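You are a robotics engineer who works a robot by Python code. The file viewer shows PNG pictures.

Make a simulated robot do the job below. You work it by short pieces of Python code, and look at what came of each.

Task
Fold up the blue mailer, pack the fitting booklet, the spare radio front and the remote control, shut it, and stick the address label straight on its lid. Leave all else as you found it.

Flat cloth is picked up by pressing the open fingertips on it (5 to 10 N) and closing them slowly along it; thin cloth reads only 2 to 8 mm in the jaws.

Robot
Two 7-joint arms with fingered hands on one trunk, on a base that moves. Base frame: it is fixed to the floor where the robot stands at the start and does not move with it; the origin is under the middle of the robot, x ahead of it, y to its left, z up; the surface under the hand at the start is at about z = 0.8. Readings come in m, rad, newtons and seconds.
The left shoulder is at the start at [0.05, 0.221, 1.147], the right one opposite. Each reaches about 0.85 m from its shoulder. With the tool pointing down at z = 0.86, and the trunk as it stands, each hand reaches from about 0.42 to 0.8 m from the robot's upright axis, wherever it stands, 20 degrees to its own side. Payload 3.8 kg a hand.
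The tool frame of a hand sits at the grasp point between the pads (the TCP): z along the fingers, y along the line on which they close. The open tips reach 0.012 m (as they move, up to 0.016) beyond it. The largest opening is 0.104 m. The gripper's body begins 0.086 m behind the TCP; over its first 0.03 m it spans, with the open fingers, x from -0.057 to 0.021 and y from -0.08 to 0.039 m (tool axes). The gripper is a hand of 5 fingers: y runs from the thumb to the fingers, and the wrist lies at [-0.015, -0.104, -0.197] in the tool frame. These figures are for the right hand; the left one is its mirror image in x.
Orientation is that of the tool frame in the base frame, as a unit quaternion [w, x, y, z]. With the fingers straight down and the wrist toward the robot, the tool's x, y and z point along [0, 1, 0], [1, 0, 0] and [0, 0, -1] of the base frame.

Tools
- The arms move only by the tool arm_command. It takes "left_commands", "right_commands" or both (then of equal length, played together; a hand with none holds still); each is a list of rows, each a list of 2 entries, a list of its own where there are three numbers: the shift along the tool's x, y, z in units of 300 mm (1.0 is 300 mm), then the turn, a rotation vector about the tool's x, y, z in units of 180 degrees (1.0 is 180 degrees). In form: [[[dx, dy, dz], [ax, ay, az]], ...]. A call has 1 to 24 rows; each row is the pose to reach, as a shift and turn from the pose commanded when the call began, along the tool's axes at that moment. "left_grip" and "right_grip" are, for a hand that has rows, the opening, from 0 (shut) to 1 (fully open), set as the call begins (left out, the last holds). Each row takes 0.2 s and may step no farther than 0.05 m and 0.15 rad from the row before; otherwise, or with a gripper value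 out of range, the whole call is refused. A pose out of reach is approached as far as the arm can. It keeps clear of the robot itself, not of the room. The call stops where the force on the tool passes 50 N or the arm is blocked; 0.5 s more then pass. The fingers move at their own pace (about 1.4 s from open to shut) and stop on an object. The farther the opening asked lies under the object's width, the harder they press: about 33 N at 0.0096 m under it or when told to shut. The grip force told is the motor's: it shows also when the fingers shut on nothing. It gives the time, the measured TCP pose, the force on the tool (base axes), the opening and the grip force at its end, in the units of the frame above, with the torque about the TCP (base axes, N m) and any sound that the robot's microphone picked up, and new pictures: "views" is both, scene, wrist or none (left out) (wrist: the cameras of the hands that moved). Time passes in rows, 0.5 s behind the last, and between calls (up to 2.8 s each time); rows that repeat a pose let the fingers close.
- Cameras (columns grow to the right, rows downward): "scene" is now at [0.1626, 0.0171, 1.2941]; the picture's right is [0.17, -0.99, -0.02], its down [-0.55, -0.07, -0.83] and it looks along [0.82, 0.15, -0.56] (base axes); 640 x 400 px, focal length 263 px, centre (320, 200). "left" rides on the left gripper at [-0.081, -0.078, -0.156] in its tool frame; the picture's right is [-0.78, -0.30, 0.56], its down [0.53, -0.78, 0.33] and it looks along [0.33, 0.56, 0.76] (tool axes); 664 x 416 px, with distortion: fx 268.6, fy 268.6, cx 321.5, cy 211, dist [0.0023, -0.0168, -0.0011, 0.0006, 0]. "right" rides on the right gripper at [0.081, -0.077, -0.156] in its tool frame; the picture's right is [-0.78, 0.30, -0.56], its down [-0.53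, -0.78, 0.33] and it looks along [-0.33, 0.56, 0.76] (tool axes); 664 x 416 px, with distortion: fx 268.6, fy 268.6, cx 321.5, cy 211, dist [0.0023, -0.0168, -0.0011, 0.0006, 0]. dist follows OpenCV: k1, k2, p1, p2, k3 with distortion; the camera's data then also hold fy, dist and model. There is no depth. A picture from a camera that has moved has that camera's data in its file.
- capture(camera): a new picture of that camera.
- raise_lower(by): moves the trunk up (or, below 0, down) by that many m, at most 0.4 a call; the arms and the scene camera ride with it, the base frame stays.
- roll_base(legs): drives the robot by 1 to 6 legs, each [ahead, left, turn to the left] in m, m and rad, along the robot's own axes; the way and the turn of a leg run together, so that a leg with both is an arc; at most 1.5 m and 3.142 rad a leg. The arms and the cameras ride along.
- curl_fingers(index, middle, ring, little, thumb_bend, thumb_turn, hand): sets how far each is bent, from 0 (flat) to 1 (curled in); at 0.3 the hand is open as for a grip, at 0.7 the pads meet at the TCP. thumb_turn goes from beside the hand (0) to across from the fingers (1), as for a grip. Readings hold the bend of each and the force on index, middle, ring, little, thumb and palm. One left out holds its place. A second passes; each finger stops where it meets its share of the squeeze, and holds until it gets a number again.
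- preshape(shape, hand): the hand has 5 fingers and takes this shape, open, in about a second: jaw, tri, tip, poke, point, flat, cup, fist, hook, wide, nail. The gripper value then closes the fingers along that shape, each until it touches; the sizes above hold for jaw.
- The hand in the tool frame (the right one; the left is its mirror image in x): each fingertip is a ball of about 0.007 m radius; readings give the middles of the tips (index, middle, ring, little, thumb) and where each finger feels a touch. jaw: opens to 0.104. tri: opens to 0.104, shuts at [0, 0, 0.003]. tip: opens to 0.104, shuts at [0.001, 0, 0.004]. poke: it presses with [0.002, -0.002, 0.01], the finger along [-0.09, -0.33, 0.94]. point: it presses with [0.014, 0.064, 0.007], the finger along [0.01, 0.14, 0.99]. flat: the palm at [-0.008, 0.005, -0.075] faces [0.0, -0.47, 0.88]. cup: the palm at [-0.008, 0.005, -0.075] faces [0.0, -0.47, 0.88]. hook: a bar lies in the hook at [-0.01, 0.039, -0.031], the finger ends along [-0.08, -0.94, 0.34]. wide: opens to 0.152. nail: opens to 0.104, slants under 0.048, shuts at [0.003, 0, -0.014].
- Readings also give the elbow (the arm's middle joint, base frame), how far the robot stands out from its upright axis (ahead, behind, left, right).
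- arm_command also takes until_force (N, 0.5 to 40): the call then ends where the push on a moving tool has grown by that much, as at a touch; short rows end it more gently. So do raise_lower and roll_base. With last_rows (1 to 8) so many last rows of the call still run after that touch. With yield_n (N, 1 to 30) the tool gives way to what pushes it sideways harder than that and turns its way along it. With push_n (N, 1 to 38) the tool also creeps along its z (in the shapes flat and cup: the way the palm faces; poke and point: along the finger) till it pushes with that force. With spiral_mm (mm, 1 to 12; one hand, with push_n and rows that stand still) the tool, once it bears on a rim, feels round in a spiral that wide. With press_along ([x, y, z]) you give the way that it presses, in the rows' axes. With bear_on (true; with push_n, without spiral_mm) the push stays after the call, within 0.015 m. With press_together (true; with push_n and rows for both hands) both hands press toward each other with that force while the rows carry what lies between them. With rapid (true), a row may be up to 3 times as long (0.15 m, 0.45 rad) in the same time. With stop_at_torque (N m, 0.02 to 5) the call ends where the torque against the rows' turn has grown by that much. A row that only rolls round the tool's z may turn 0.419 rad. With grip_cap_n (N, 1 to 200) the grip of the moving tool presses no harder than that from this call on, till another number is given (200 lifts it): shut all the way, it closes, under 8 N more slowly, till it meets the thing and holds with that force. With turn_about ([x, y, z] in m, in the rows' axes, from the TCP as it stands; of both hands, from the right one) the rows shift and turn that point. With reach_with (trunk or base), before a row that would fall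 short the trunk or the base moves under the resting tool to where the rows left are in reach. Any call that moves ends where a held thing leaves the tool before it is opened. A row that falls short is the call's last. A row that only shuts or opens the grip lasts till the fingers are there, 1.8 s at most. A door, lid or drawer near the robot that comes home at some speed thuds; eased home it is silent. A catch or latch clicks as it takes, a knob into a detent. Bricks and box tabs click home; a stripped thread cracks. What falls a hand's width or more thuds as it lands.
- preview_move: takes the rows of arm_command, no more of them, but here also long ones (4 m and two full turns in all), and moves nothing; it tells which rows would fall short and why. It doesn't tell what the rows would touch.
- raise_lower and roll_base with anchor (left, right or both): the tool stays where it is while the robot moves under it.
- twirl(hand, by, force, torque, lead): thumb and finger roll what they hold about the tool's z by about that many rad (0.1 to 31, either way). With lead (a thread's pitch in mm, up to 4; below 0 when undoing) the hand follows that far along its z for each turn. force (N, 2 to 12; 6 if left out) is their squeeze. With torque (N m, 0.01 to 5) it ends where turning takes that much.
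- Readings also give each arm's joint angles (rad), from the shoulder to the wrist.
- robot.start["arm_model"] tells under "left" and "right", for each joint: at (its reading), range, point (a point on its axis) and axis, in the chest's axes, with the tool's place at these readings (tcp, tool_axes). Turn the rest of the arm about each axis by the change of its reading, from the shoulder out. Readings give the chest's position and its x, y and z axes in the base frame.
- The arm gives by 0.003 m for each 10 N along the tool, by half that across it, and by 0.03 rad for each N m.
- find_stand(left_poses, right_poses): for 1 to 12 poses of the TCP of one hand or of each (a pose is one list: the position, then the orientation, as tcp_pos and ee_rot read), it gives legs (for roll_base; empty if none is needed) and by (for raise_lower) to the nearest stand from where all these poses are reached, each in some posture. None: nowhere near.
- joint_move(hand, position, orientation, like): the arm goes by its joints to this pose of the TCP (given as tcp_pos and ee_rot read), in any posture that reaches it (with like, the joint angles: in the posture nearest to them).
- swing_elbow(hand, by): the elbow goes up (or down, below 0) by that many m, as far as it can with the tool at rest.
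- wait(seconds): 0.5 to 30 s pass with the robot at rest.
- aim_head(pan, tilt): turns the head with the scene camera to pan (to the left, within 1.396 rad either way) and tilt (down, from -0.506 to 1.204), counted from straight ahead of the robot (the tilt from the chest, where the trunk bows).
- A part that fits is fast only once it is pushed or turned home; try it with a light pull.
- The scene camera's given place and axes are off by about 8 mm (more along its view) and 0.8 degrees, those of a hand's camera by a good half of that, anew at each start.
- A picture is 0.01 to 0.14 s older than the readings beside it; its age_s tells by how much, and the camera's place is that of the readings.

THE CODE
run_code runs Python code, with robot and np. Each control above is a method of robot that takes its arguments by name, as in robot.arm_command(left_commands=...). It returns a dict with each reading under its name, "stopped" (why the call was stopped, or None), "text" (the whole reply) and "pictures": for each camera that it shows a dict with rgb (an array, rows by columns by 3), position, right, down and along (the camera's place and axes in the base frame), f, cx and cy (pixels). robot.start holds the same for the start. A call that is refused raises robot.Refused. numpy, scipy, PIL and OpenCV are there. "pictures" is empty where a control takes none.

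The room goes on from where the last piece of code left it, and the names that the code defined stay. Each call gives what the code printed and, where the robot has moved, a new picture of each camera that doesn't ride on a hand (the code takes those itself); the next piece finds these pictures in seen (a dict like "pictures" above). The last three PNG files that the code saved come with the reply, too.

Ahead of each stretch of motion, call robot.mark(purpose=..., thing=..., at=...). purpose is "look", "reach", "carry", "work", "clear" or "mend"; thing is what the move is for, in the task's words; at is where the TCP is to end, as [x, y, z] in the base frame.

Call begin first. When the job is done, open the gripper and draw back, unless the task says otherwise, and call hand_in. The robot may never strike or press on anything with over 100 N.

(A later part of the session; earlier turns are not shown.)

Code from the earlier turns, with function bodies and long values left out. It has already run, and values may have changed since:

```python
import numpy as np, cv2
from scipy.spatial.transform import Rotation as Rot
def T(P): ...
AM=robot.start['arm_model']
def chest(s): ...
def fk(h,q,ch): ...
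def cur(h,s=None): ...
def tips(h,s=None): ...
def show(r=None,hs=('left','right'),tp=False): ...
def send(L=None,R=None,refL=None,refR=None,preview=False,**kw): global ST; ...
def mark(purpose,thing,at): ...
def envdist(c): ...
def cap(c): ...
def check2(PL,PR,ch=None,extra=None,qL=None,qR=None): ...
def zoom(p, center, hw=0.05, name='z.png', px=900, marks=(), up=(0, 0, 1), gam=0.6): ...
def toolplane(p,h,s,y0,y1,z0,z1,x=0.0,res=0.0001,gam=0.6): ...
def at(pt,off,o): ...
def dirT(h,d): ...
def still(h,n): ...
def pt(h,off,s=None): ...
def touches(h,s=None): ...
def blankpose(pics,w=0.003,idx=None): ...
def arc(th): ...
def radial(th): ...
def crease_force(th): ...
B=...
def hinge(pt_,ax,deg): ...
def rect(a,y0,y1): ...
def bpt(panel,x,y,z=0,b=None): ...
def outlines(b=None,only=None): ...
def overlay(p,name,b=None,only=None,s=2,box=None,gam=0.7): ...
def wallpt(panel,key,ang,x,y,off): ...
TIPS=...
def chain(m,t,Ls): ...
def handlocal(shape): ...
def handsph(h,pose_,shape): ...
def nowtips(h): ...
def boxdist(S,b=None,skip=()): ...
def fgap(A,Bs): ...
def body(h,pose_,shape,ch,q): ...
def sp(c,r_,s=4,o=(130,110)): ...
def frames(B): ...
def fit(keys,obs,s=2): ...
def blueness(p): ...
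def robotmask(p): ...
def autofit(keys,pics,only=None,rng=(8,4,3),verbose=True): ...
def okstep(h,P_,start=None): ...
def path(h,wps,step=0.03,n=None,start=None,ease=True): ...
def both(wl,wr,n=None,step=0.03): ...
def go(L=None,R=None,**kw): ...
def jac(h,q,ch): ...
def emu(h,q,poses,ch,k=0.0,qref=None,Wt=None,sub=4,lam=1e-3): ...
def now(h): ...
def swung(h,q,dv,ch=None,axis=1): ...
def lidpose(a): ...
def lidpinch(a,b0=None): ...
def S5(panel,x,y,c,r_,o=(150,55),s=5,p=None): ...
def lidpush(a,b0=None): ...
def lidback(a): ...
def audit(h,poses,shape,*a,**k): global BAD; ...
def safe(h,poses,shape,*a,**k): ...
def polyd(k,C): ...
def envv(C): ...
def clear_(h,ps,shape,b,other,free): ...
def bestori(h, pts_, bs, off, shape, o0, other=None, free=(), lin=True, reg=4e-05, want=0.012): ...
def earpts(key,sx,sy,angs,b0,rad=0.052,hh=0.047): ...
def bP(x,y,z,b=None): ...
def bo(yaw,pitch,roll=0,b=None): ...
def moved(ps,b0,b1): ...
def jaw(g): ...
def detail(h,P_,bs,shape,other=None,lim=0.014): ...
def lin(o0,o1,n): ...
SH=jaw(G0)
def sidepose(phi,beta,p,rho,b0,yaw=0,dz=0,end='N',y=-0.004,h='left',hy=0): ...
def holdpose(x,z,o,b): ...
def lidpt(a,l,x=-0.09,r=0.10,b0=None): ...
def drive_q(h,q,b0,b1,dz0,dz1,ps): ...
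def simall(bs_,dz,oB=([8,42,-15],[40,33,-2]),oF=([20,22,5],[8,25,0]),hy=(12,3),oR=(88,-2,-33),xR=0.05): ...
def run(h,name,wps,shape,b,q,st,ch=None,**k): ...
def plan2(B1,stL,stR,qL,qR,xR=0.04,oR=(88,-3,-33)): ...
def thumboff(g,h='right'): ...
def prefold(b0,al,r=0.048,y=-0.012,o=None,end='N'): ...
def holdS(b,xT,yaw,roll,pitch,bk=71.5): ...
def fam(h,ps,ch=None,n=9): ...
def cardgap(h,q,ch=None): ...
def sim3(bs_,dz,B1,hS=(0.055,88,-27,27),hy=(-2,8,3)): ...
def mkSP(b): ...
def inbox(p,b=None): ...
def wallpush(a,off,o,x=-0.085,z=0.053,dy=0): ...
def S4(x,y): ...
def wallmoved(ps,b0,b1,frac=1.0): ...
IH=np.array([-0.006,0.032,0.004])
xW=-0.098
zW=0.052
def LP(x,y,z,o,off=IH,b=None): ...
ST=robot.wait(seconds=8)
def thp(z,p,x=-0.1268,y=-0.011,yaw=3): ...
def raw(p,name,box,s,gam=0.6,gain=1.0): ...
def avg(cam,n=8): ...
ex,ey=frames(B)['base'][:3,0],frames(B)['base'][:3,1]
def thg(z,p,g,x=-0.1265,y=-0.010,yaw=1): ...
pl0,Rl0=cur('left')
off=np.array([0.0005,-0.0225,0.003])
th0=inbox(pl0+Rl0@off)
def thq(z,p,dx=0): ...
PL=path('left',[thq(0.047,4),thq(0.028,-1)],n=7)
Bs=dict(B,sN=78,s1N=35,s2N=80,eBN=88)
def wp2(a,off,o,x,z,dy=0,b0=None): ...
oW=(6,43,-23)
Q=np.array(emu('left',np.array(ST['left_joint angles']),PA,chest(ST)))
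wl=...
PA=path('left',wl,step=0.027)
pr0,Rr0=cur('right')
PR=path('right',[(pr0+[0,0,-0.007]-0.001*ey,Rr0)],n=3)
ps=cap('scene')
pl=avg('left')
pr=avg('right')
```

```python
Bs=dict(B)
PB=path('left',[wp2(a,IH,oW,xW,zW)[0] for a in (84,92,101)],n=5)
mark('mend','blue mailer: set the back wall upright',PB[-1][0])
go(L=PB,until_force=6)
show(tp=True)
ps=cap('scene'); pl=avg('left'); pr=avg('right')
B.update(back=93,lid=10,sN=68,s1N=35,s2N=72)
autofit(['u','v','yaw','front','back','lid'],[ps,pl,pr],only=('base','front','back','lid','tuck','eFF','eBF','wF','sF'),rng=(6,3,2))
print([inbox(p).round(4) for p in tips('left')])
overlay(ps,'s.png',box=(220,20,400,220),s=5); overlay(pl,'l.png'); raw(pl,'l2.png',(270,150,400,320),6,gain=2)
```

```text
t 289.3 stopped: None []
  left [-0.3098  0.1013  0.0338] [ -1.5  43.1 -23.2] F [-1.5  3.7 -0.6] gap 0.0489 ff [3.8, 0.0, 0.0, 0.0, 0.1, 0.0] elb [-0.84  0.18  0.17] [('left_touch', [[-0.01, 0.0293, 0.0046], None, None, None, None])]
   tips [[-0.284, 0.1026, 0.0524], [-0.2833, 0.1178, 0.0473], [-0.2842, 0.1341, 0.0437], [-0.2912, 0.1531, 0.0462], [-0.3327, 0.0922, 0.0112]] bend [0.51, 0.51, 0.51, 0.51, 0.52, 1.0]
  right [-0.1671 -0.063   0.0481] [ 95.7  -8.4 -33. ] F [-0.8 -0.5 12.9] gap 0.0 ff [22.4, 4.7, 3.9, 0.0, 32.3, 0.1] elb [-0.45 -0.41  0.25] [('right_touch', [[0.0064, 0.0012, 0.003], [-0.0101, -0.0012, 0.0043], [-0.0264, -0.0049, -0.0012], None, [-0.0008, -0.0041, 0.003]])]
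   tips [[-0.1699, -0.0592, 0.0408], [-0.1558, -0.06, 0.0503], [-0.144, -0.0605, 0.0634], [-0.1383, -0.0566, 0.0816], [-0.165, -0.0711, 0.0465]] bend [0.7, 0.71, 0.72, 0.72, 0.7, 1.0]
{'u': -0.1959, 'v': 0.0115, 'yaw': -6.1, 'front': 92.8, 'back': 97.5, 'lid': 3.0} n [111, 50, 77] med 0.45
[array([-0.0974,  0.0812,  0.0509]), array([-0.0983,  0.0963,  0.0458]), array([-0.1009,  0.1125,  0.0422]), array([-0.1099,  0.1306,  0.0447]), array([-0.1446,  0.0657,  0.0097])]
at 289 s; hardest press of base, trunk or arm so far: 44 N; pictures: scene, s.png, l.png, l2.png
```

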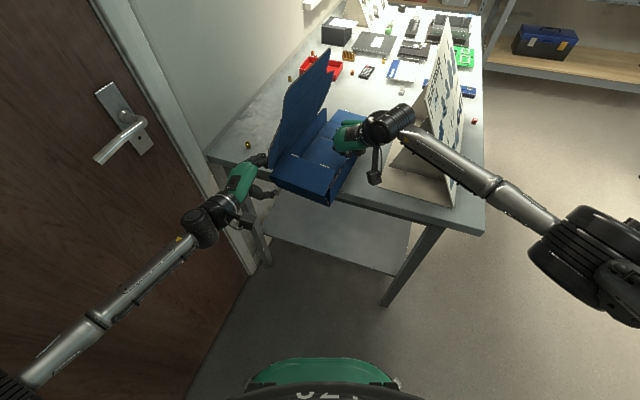

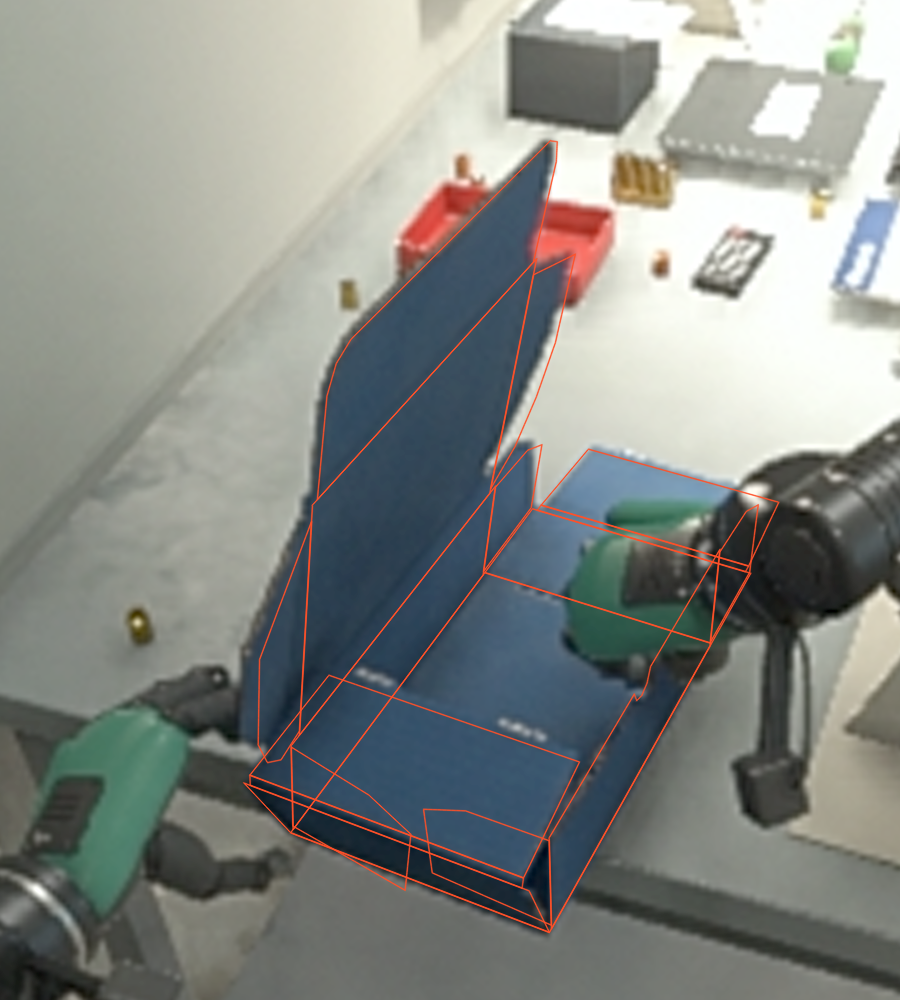

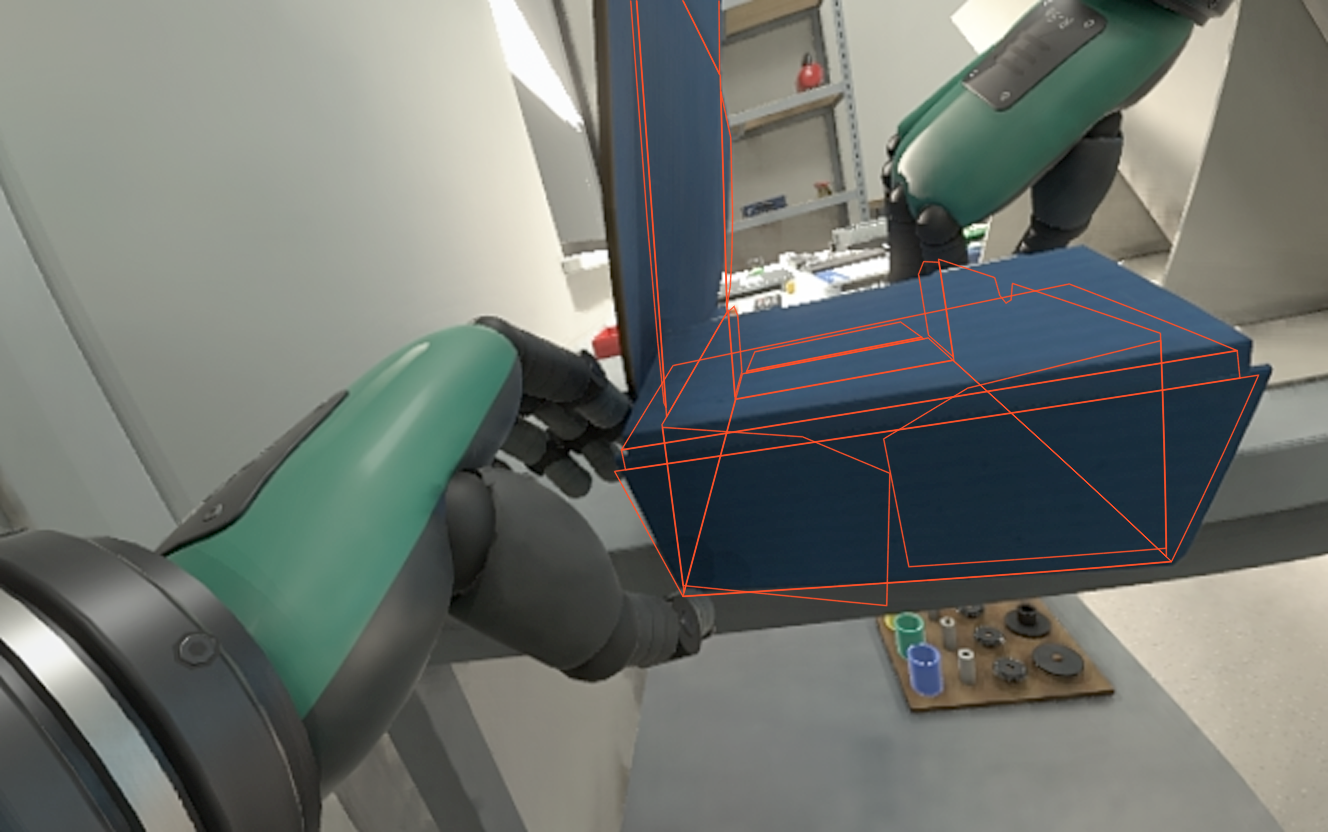

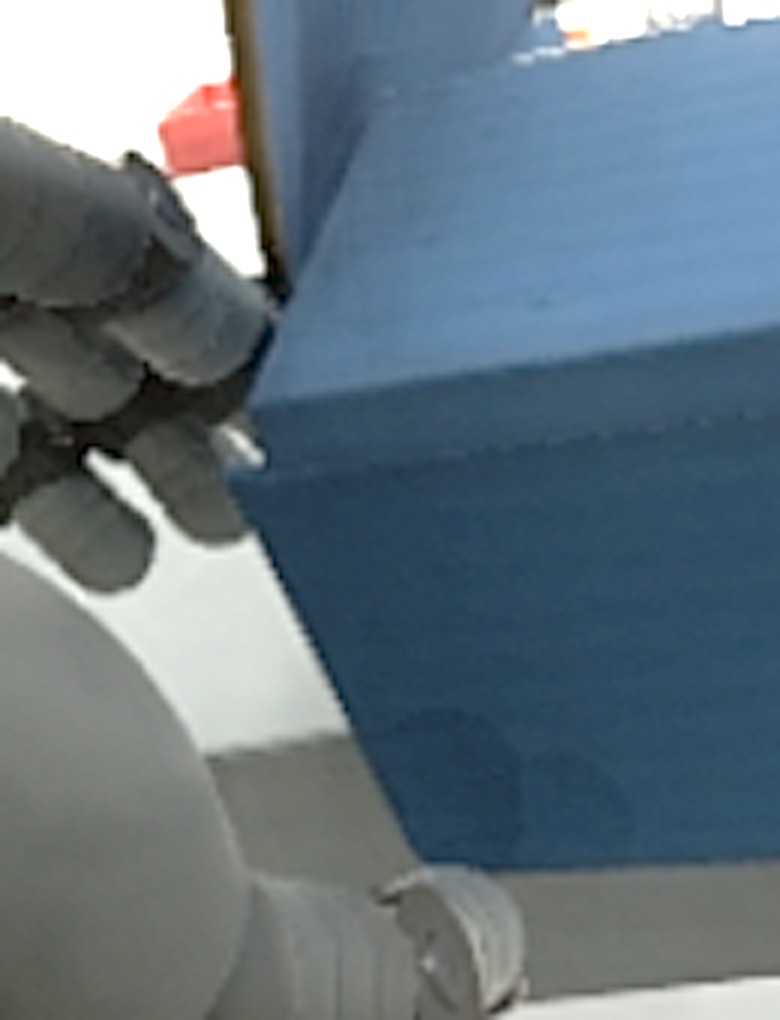

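```python
ST=robot.wait(seconds=20)
show(tp=True)
ps=cap('scene'); pl=avg('left'); pr=avg('right')
autofit(['u','v','yaw','front','back','lid'],[ps,pl,pr],only=('base','front','back','lid','tuck','eFF','eBF','wF','sF'),rng=(4,3,2))
print([inbox(p).round(4) for p in tips('left')])
ps_h,pl_h,pr_h=ps,pl,pr
overlay(pl,'l.png');overlay(pr,'r.png')
```

```text
t 309.3 stopped: None []
  left [-0.3084  0.0992  0.034 ] [ -1.9  43.  -23.3] F [-0.1  2.7  0.1] gap 0.0502 ff [2.0, 0.0, 0.1, 0.0, 0.0, 0.0] elb [-0.84  0.18  0.17] [('left_mean force', [0.45, 3.18, -0.06]), ('left_touch', [[-0.0107, 0.0294, 0.0048], None, None, None, None])]
   tips [[-0.2822, 0.1003, 0.0538], [-0.2817, 0.1156, 0.0474], [-0.2825, 0.1319, 0.0438], [-0.2894, 0.1509, 0.0463], [-0.3313, 0.0903, 0.0115]] bend [0.51, 0.51, 0.51, 0.51, 0.52, 1.0]
  right [-0.1673 -0.0646  0.0472] [ 95.9  -8.5 -33. ] F [ 0.  -2.  12.6] gap 0.0 ff [21.9, 3.5, 5.5, 0.0, 33.3, 0.0] elb [-0.45 -0.41  0.25] [('right_mean force', [-1.36, -1.17, 13.42]), ('right_touch', [[0.0061, 0.0002, 0.0041], [-0.0102, -0.0023, 0.0036], [-0.0268, -0.0046, -0.0002], None, [-0.0002, -0.004, 0.0026]])]
   tips [[-0.1701, -0.0608, 0.0399], [-0.1574, -0.0609, 0.049], [-0.1451, -0.0631, 0.0625], [-0.1386, -0.058, 0.0807], [-0.1652, -0.0727, 0.0456]] bend [0.7, 0.71, 0.72, 0.72, 0.7, 1.0]
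{'u': -0.1965, 'v': 0.0107, 'yaw': -5.3, 'front': 93.1, 'back': 97.8, 'lid': 3.1} n [108, 47, 60] med 0.39
[array([-0.0936,  0.0813,  0.0523]), array([-0.0945,  0.0966,  0.0459]), array([-0.0968,  0.1128,  0.0423]), array([-0.1054,  0.1311,  0.0448]), array([-0.1416,  0.0668,  0.01  ])]
at 309 s; hardest press of base, trunk or arm so far: 44 N; pictures: scene, l.png, r.png
```

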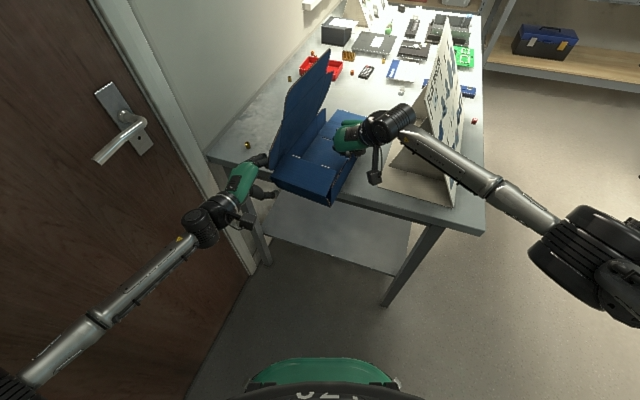

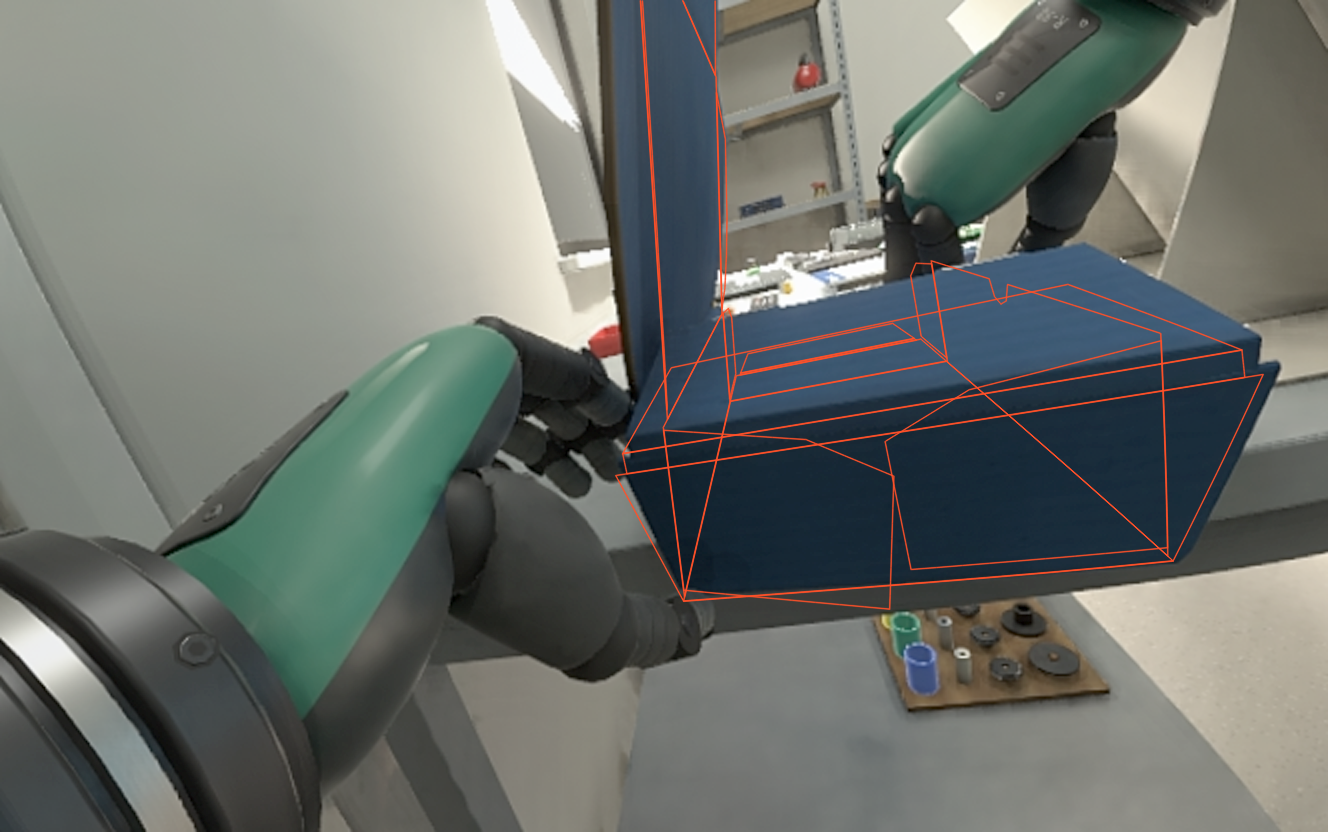

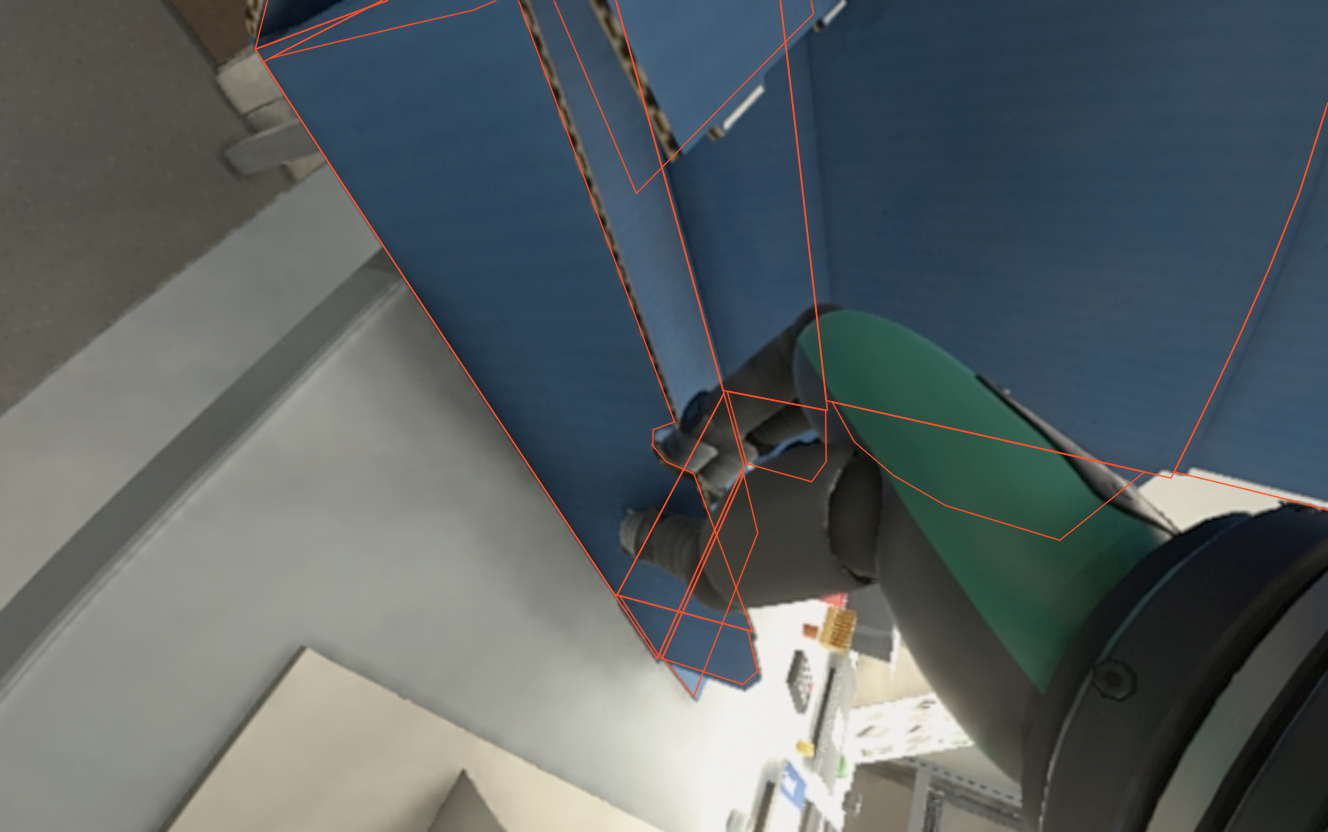

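```python
pl0,Rl0=cur('left');ex,ey=frames(B)['base'][:3,0],frames(B)['base'][:3,1]
PC_=path('left',[(pl0+0.010*ey-0.002*ex,Rl0),(pl0+0.018*ey-0.03*ex,Rl0)],n=5)
mark('mend','blue mailer: let go of the back wall',PC_[-1][0])
go(L=PC_)
show(tp=True)
ps=cap('scene'); pl=avg('left'); pr=avg('right')
B.update(back=89,lid=8)
autofit(['u','v','yaw','front','back','lid'],[ps,pl,pr],only=('base','front','back','lid','tuck','eFF','eBF','wF','sF'),rng=(6,3,2))
overlay(ps,'s.png',box=(220,20,400,220),s=5);overlay(pl,'l.png');raw(pl,'l2.png',(300,150,430,300),7,gain=2)
```

```text
t 311.5 stopped: None []
  left [-0.3362  0.12    0.0331] [ -1.9  43.  -23.2] F [-0.7 -0.3 -0.1] gap 0.0502 ff [0.0, 0.1, 0.0, 0.0, 0.0, 0.1] elb [-0.87  0.19  0.17] []
   tips [[-0.3101, 0.121, 0.053], [-0.3096, 0.1363, 0.0466], [-0.3104, 0.1527, 0.043], [-0.3173, 0.1717, 0.0455], [-0.3591, 0.111, 0.0105]] bend [0.51, 0.51, 0.51, 0.51, 0.52, 1.0]
  right [-0.1674 -0.0643  0.0472] [ 95.9  -8.5 -33. ] F [ 0.1 -1.6 13.3] gap 0.0 ff [22.0, 3.7, 5.6, 0.0, 32.7, 0.0] elb [-0.45 -0.41  0.25] [('right_touch', [[0.0061, -0.0002, 0.0043], [-0.0098, -0.0017, 0.0041], [-0.0268, -0.0052, 0.0005], None, [0.0006, -0.0038, 0.0029]])]
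   tips [[-0.1702, -0.0605, 0.0399], [-0.1574, -0.0606, 0.049], [-0.1442, -0.0618, 0.0625], [-0.1386, -0.0577, 0.0807], [-0.1653, -0.0724, 0.0456]] bend [0.7, 0.71, 0.72, 0.72, 0.7, 1.0]
{'u': -0.1968, 'v': 0.011, 'yaw': -5.3, 'front': 93.5, 'back': 82.6, 'lid': 16.5} n [75, 66, 59] med 0.43
at 311 s; hardest press of base, trunk or arm so far: 44 N; pictures: scene, s.png, l.png, l2.png
```

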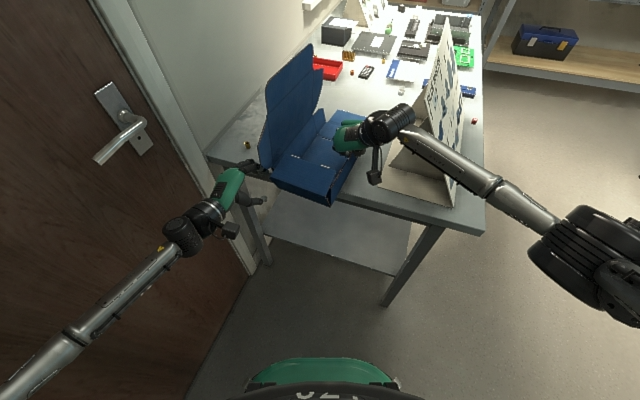

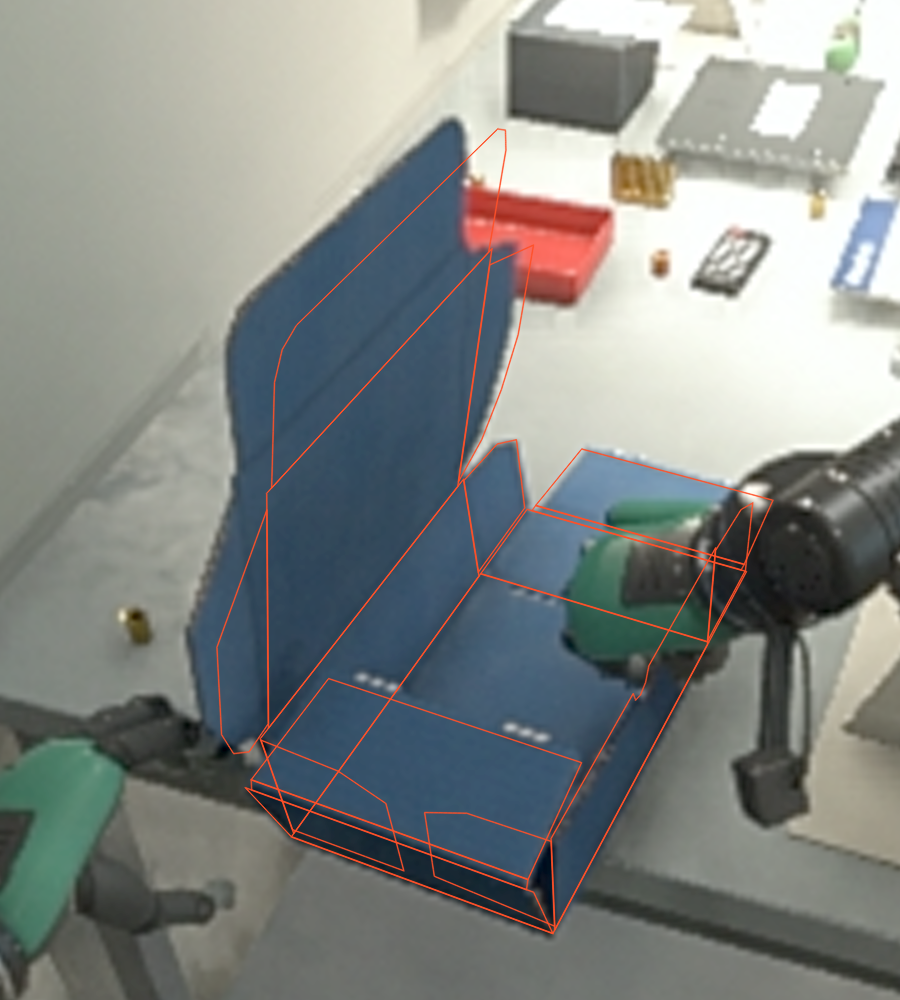

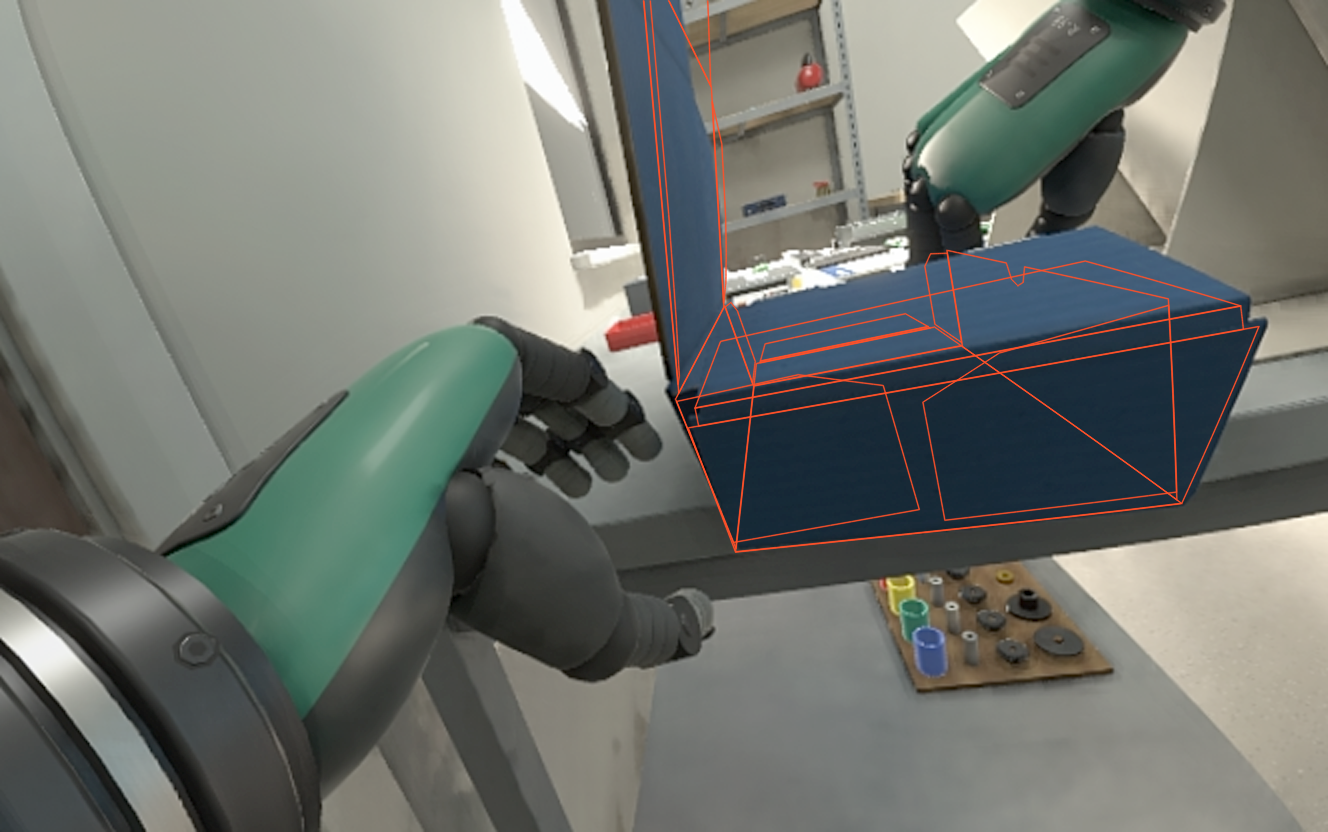

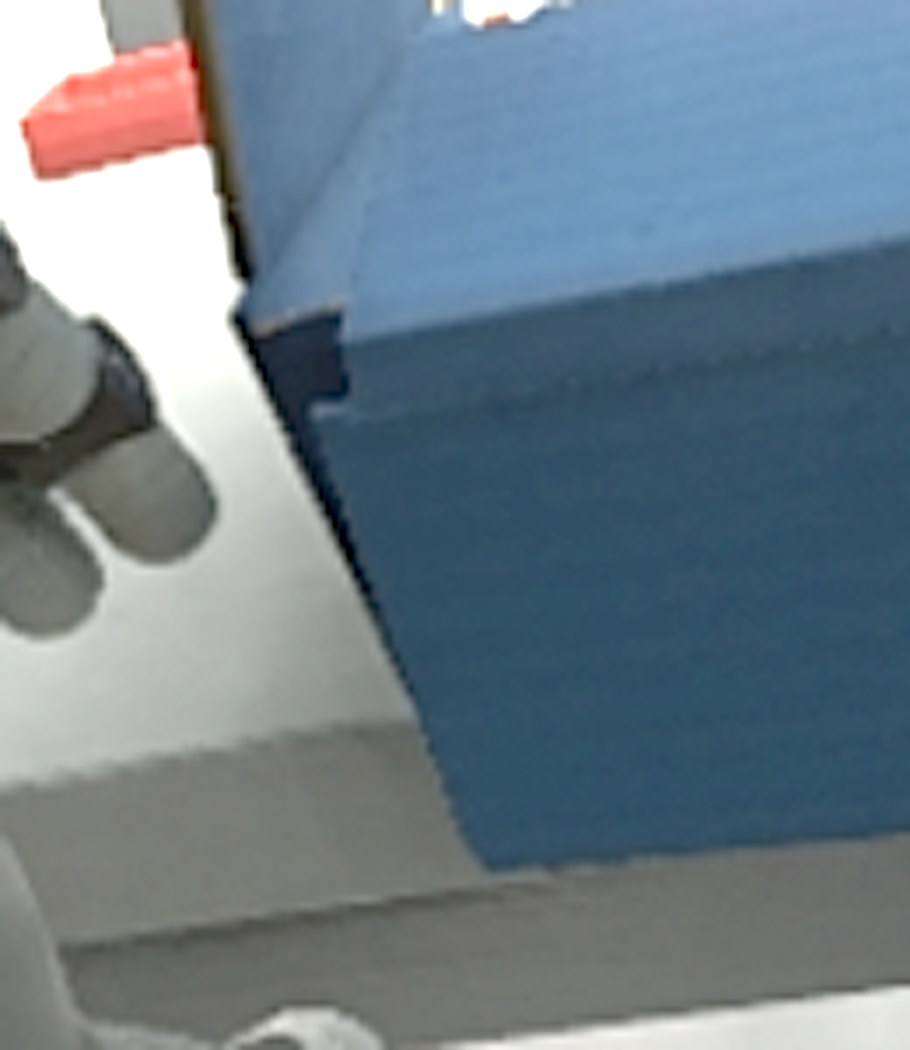

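```python
B.update(back=81,lid=12,wN=10,sN=68,s1N=35,s2N=66,eBN=88)
autofit(['lid'],[ps,pr],only=('lid','tuck','wF'),rng=(6,3,2))
def hs(a,b,c,b0=None):
    a,b,c=np.radians([a,b,c]);z=np.array([np.cos(a)*np.cos(b),np.cos(a)*np.sin(b),-np.sin(a)])
    y0=np.array([-np.sin(b),np.cos(b),0]);x0=np.cross(y0,z);y=y0*np.cos(c)+x0*np.sin(c);x=np.cross(y,z)
    return frames(b0 or B)['base'][:3,:3]@np.stack([x,y,z],1)
print(hs(0,0,30).round(2)); print(TIPS.keys())
SHH=jaw(0.48).copy();SHH[1:4]=np.array([[-0.011,0.066,0.0],[-0.028,0.068,-0.004],[-0.043,0.065,-0.024]])
THl=np.array([0.0005,-0.0334,0.003])
qL=np.array(ST['left_joint angles']);print(qL,np.array(AM['left']['range']))
Bf=dict(B,back=88.5,sN=90,s1N=85,s2N=70)
for a,b,c in [(5,0,30),(5,-15,30),(15,-15,30),(15,-15,40),(15,-25,35),(25,-15,35),(10,-25,40),(10,-35,35)]:
    R=hs(a,b,c);p=at(bP(-0.108,0.03,0.080),THl,R);ix=inbox(p[0]+R@IH);p=(p[0]+ey*(0.085-ix[1]),R);ix=inbox(p[0]+R@IH)
    S=handsph('left',p,SHH)
    P_=path('left',[(p[0]-0.05*ex,R),p]);Q=np.array(emu('left',qL,P_,chest(ST)))
    print((a,b,c),len(P_),'idx',ix.round(3),'thumb',inbox(p[0]+R@THl).round(3),{k:v for k,v in boxdist(S,Bf).items() if v[0]<0.008},'tab%.3f'%min(envdist(c_)['table']-r for c_,r,n in S))
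    print('     q',Q[-1].round(2),'elb',T(fk('left',Q[-1],chest(ST))[2][3]).round(2),'err',np.linalg.norm(T(fk('left',Q[-1],chest(ST))[0])-p[0]).round(3),'step',abs(np.diff(Q,axis=0)).max().round(2))
```

```text
{'lid': 13.0} n [54, 1] med 0.31
[[-0.05  0.08  1.  ]
 [-0.5   0.86 -0.09]
 [-0.87 -0.5   0.  ]]
dict_keys(['jaw', 'shut', 'point', 'prong', 'sh0'])
[ 0.108  0.649 -0.475  1.681 -0.74  -0.003  1.744] [[-1.15192  2.96706]
 [-0.40143  2.56563]
 [-2.56563  2.56563]
 [ 0.03491  2.51327]
 [-2.86234  2.86234]
 [-2.00713  2.00713]
 [-3.00197  3.00197]]
(5, 0, 30) 21 idx [-0.109  0.085  0.053] thumb [-0.108  0.025  0.08 ] {'back': (0.0, 'f0tip'), 'eBN': (0.001, 'f0tip'), 'sN': (0.003, 'thumbtip'), 's1N': (-0.001, 'thumbtip'), 's2N': (-0.001, 'thumbtip')} tab0.037
     q [-0.1  -0.4  -0.09  1.75 -0.81 -0.43  2.38] elb [-0.82 -0.1   0.14] err 0.003 step 0.1
(5, -15, 30) 20 idx [-0.094  0.085  0.053] thumb [-0.108  0.027  0.08 ] {'back': (0.0, 'f0tip'), 'sN': (0.003, 'thumbtip'), 's1N': (-0.001, 'thumbtip'), 's2N': (-0.001, 'thumbtip')} tab0.018
     q [-0.01  0.04 -0.26  1.76 -0.29 -0.51  2.29] elb [-0.84  0.02  0.12] err 0.0 step 0.09
(15, -15, 30) 19 idx [-0.098  0.085  0.054] thumb [-0.108  0.026  0.08 ] {'back': (0.0, 'f0tip'), 'sN': (0.003, 'thumbtip'), 's1N': (-0.001, 'thumbtip'), 's2N': (-0.001, 'thumbtip')} tab0.029
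     q [ 0.05  0.11 -0.33  1.83 -0.28 -0.78  2.27] elb [-0.83  0.05  0.12] err 0.0 step 0.09
(15, -15, 40) 21 idx [-0.102  0.085  0.044] thumb [-0.108  0.03   0.08 ] {'back': (0.001, 'f0tip'), 'eBN': (0.006, 'f0tip'), 'sN': (0.003, 'thumbtip'), 's1N': (-0.001, 'thumbtip'), 's2N': (-0.001, 'thumbtip'), 'wN': (0.007, 'thenar')} tab0.028
     q [ 0.09  0.14 -0.33  1.84 -0.15 -0.88  2.34] elb [-0.82  0.06  0.12] err 0.0 step 0.09
(15, -25, 35) 19 idx [-0.09   0.085  0.049] thumb [-0.108  0.03   0.08 ] {'back': (0.001, 'f0tip'), 'eBN': (0.007, 'thumbtip'), 'sN': (0.003, 'thumbtip'), 's1N': (-0.001, 'thumbtip'), 's2N': (-0.001, 'thumbtip'), 'wN': (0.001, 'thenar')} tab0.018
     q [ 0.19  0.4  -0.47  1.8   0.07 -0.76  2.32] elb [-0.82  0.13  0.14] err 0.0 step 0.09
(25, -15, 35) 20 idx [-0.105  0.085  0.05 ] thumb [-0.108  0.026  0.08 ] {'back': (0.0, 'f0tip'), 'eBN': (0.004, 'f0tip'), 'sN': (0.003, 'thumbtip'), 's1N': (-0.001, 'thumbtip'), 's2N': (-0.001, 'thumbtip'), 'wN': (0.003, 'thenar')} tab0.039
     q [ 0.15  0.14 -0.38  1.85 -0.2  -1.08  2.25] elb [-0.81  0.06  0.12] err 0.0 step 0.09
(10, -25, 40) 20 idx [-0.09   0.085  0.043] thumb [-0.108  0.034  0.08 ] {'back': (0.001, 'f0tip'), 'eBN': (0.007, 'thumbtip'), 'sN': (0.003, 'thumbtip'), 's1N': (-0.001, 'thumbtip'), 's2N': (-0.001, 'thumbtip'), 'wN': (-0.002, 'thenar')} tab0.011
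     q [ 0.19  0.42 -0.47  1.78  0.14 -0.68  2.4 ] elb [-0.83  0.14  0.14] err 0.0 step 0.09
(10, -35, 35) 19 idx [-0.079  0.085  0.048] thumb [-0.108  0.035  0.08 ] {'back': (0.001, 'f0tip'), 'eBN': (0.007, 'thumbtip'), 'sN': (0.003, 'thumbtip'), 's1N': (-0.001, 'thumbtip'), 's2N': (-0.001, 'thumbtip'), 'wN': (-0.011, 'thenar')} tab0.002
     q [ 0.37  0.65 -0.7   1.7   0.34 -0.48  2.37] elb [-0.81  0.2   0.19] err 0.0 step 0.1
at 311 s; hardest press of base, trunk or arm so far: 44 N; pictures: none, as the robot has not moved
```

```python
aH=(14,-16,30);RH=hs(*aH)
def TP(x,y,z,R=None): return at(bP(x,y,z),THl,RH if R is None else R)
yT=0.027
stand=TP(-0.160,yT+0.011,0.071);print('idx',inbox(stand[0]+RH@IH).round(3))
pl0,Rl0=cur('left');i0=inbox(pl0+Rl0@IH);print(i0)
def slerp(R0,R1,t): return Rot.from_rotvec(Rot.from_matrix(R1@R0.T).as_rotvec()*t).as_matrix()@R0
i1=inbox(stand[0]+RH@IH)
wl=[at(bP(*(i0+(i1-i0)*t+np.array([-0.006,0.004,-0.004])*np.sin(np.pi*t))),IH,slerp(Rl0,RH,t)) for t in (0.25,0.5,0.75,1)]
PA=path('left',wl);print(len(PA))
detail('left',PA,[B]*len(PA),SHH,lim=0.016)
S,q=safe('left',PA,SHH,bs=B,other=now('right'))
send(L=PA,preview=True);
```

```text
idx [-0.149  0.097  0.044]
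[-0.12282327  0.09923989  0.05135196]
18
0 {'back': (0.011, 'f0tip'), 'eBN': (0.011, 'f0tip')}
1 {'back': (0.013, 'f0tip'), 'eBN': (0.013, 'f0tip')}
2 {'back': (0.015, 'f0tip'), 'eBN': (0.015, 'f0tip')}
3 {}
4 {}
5 {}
6 {}
7 {}
8 {}
9 {}
10 {}
11 {}
12 {}
13 {}
14 {'sN': (0.015, 'thumbtip'), 's1N': (0.015, 'thumbtip')}
15 {'sN': (0.011, 'thumbtip'), 's1N': (0.011, 'thumbtip'), 's2N': (0.014, 'thumbtip')}
16 {'sN': (0.008, 'thumbtip'), 's1N': (0.008, 'thumbtip'), 's2N': (0.01, 'thumbtip')}
17 {'sN': (0.008, 'thumbtip'), 's1N': (0.007, 'thumbtip'), 's2N': (0.008, 'thumbtip')}
left err 0.000 {'back': (0.011, 'f0tip', 0), 'eBN': (0.011, 'f0tip', 0), 'sN': (0.008, 'thumbtip', 16), 's1N': (0.007, 'thumbtip', 17), 's2N': (0.008, 'thumbtip', 17)} min|j6| 0.02 limit j4 0.56 q [-0.11  0.21 -0.27  1.96 -0.2  -0.7   2.25]
every row is in reach
left fingertips at the last pose, as now bent (base frame): [[0.468, 0.275, 0.847], [0.459, 0.273, 0.832], [0.449, 0.275, 0.819], [0.434, 0.282, 0.808], [0.425, 0.234, 0.873]]
at 311 s; hardest press of base, trunk or arm so far: 44 N; pictures: scene
```

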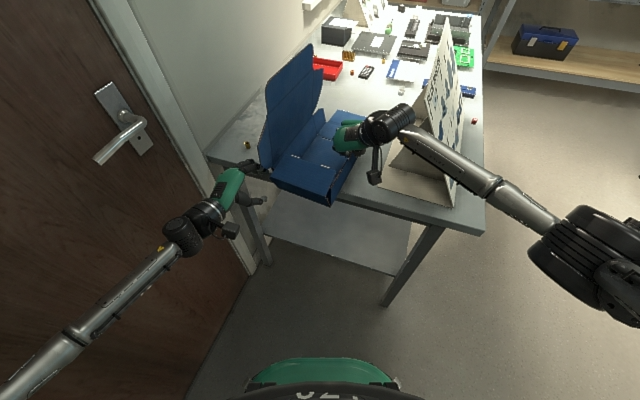

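```python
pr0,Rr0=cur('right')
y875=inbox([-0.1658,-0.0661,0.048],dict(B,u=-0.1904,v=0.0168,yaw=-9.5))[1];y901=inbox([-0.1676,-0.0629,0.0467],dict(B,u=-0.1948,v=0.0152,yaw=-7.5))[1]
print(y875,y901,inbox(pr0))
dy=(y875+y901)/2-inbox(pr0)[1];print(dy)
PR=path('right',[(pr0+ey*(dy-0.0007),Rr0)],n=5)
mark('mend','blue mailer: hold the back wall and reach the spine',PA[-1][0])
go(L=PA,R=PR)
ST=robot.curl_fingers(middle=0.28,ring=0.24,little=0.22,hand='left')
show(tp=True);print(ST['left_fingertips'])
ps=cap('scene'); pl=avg('left'); pr=avg('right')
B.update(front=89)
autofit(['u','v','yaw','front','lid'],[ps,pl,pr],only=('base','front','back','lid','tuck','eFF','eBF','wF','sF'),rng=(4,3,2))
print([inbox(p).round(4) for p in tips('left')],inbox(cur('right')[0]))
overlay(ps,'s.png',box=(180,100,400,260),s=5);overlay(pl,'l.png');overlay(pr,'r.png')
```

```text
-0.07770290526326382 -0.07388153124490919 [ 0.036158   -0.07223571  0.0457    ]
-0.0035565051368273704
t 316.7 stopped: None []
  left [-0.3497  0.0926  0.0569] [135.7 -62.9 -57.2] F [ 0.5 -0.1  0.6] gap 0.0509 ff [0.0, 0.0, 0.0, 0.1, 0.1, 0.0] elb [-0.88  0.07  0.13] [('left_mean force', [0.25, -0.06, 0.13])]
   tips [[-0.3376, 0.1209, 0.0457], [-0.3377, 0.1412, 0.017], [-0.3483, 0.1402, 0.0009], [-0.3739, 0.1338, -0.0046], [-0.3529, 0.0633, 0.0722]] bend [0.51, 0.28, 0.24, 0.25, 0.46, 0.99]
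  right [-0.1672 -0.0665  0.0479] [ 95.7  -8.2 -32.9] F [ 1.9  1.  11.8] gap 0.0 ff [24.5, 3.4, 4.2, 0.0, 30.5, 0.0] elb [-0.45 -0.42  0.24] [('right_mean force', [1.14, 0.32, 13.22]), ('right_touch', [[0.007, 0.0013, 0.0041], [-0.0088, -0.0019, 0.0035], [-0.0268, -0.0068, -0.0004], None, [0.0009, -0.0038, 0.0033]])]
   tips [[-0.17, -0.0627, 0.0406], [-0.1573, -0.0628, 0.0497], [-0.1443, -0.0655, 0.0629], [-0.1384, -0.0601, 0.0814], [-0.1651, -0.0746, 0.0463]] bend [0.7, 0.71, 0.72, 0.72, 0.7, 1.0]
[[-0.0061, 0.032, 0.0039], [0.0102, 0.0631, 0.0038], [0.0281, 0.0679, -0.0015], [0.0449, 0.0601, -0.021], [-0.0003, -0.033, 0.0036]]
{'u': -0.1995, 'v': 0.0111, 'yaw': -5.3, 'front': 89.2, 'lid': 12.9} n [114, 57, 66] med 0.48
[array([-0.1477,  0.0967,  0.0442]), array([-0.1496,  0.1169,  0.0155]), array([-0.1601,  0.1149, -0.0006]), array([-0.185 ,  0.1062, -0.0061]), array([-0.1576,  0.0379,  0.0707])] [ 0.03921368 -0.07427752  0.0464    ]
at 317 s; hardest press of base, trunk or arm so far: 44 N; pictures: scene, s.png, l.png, r.png
```

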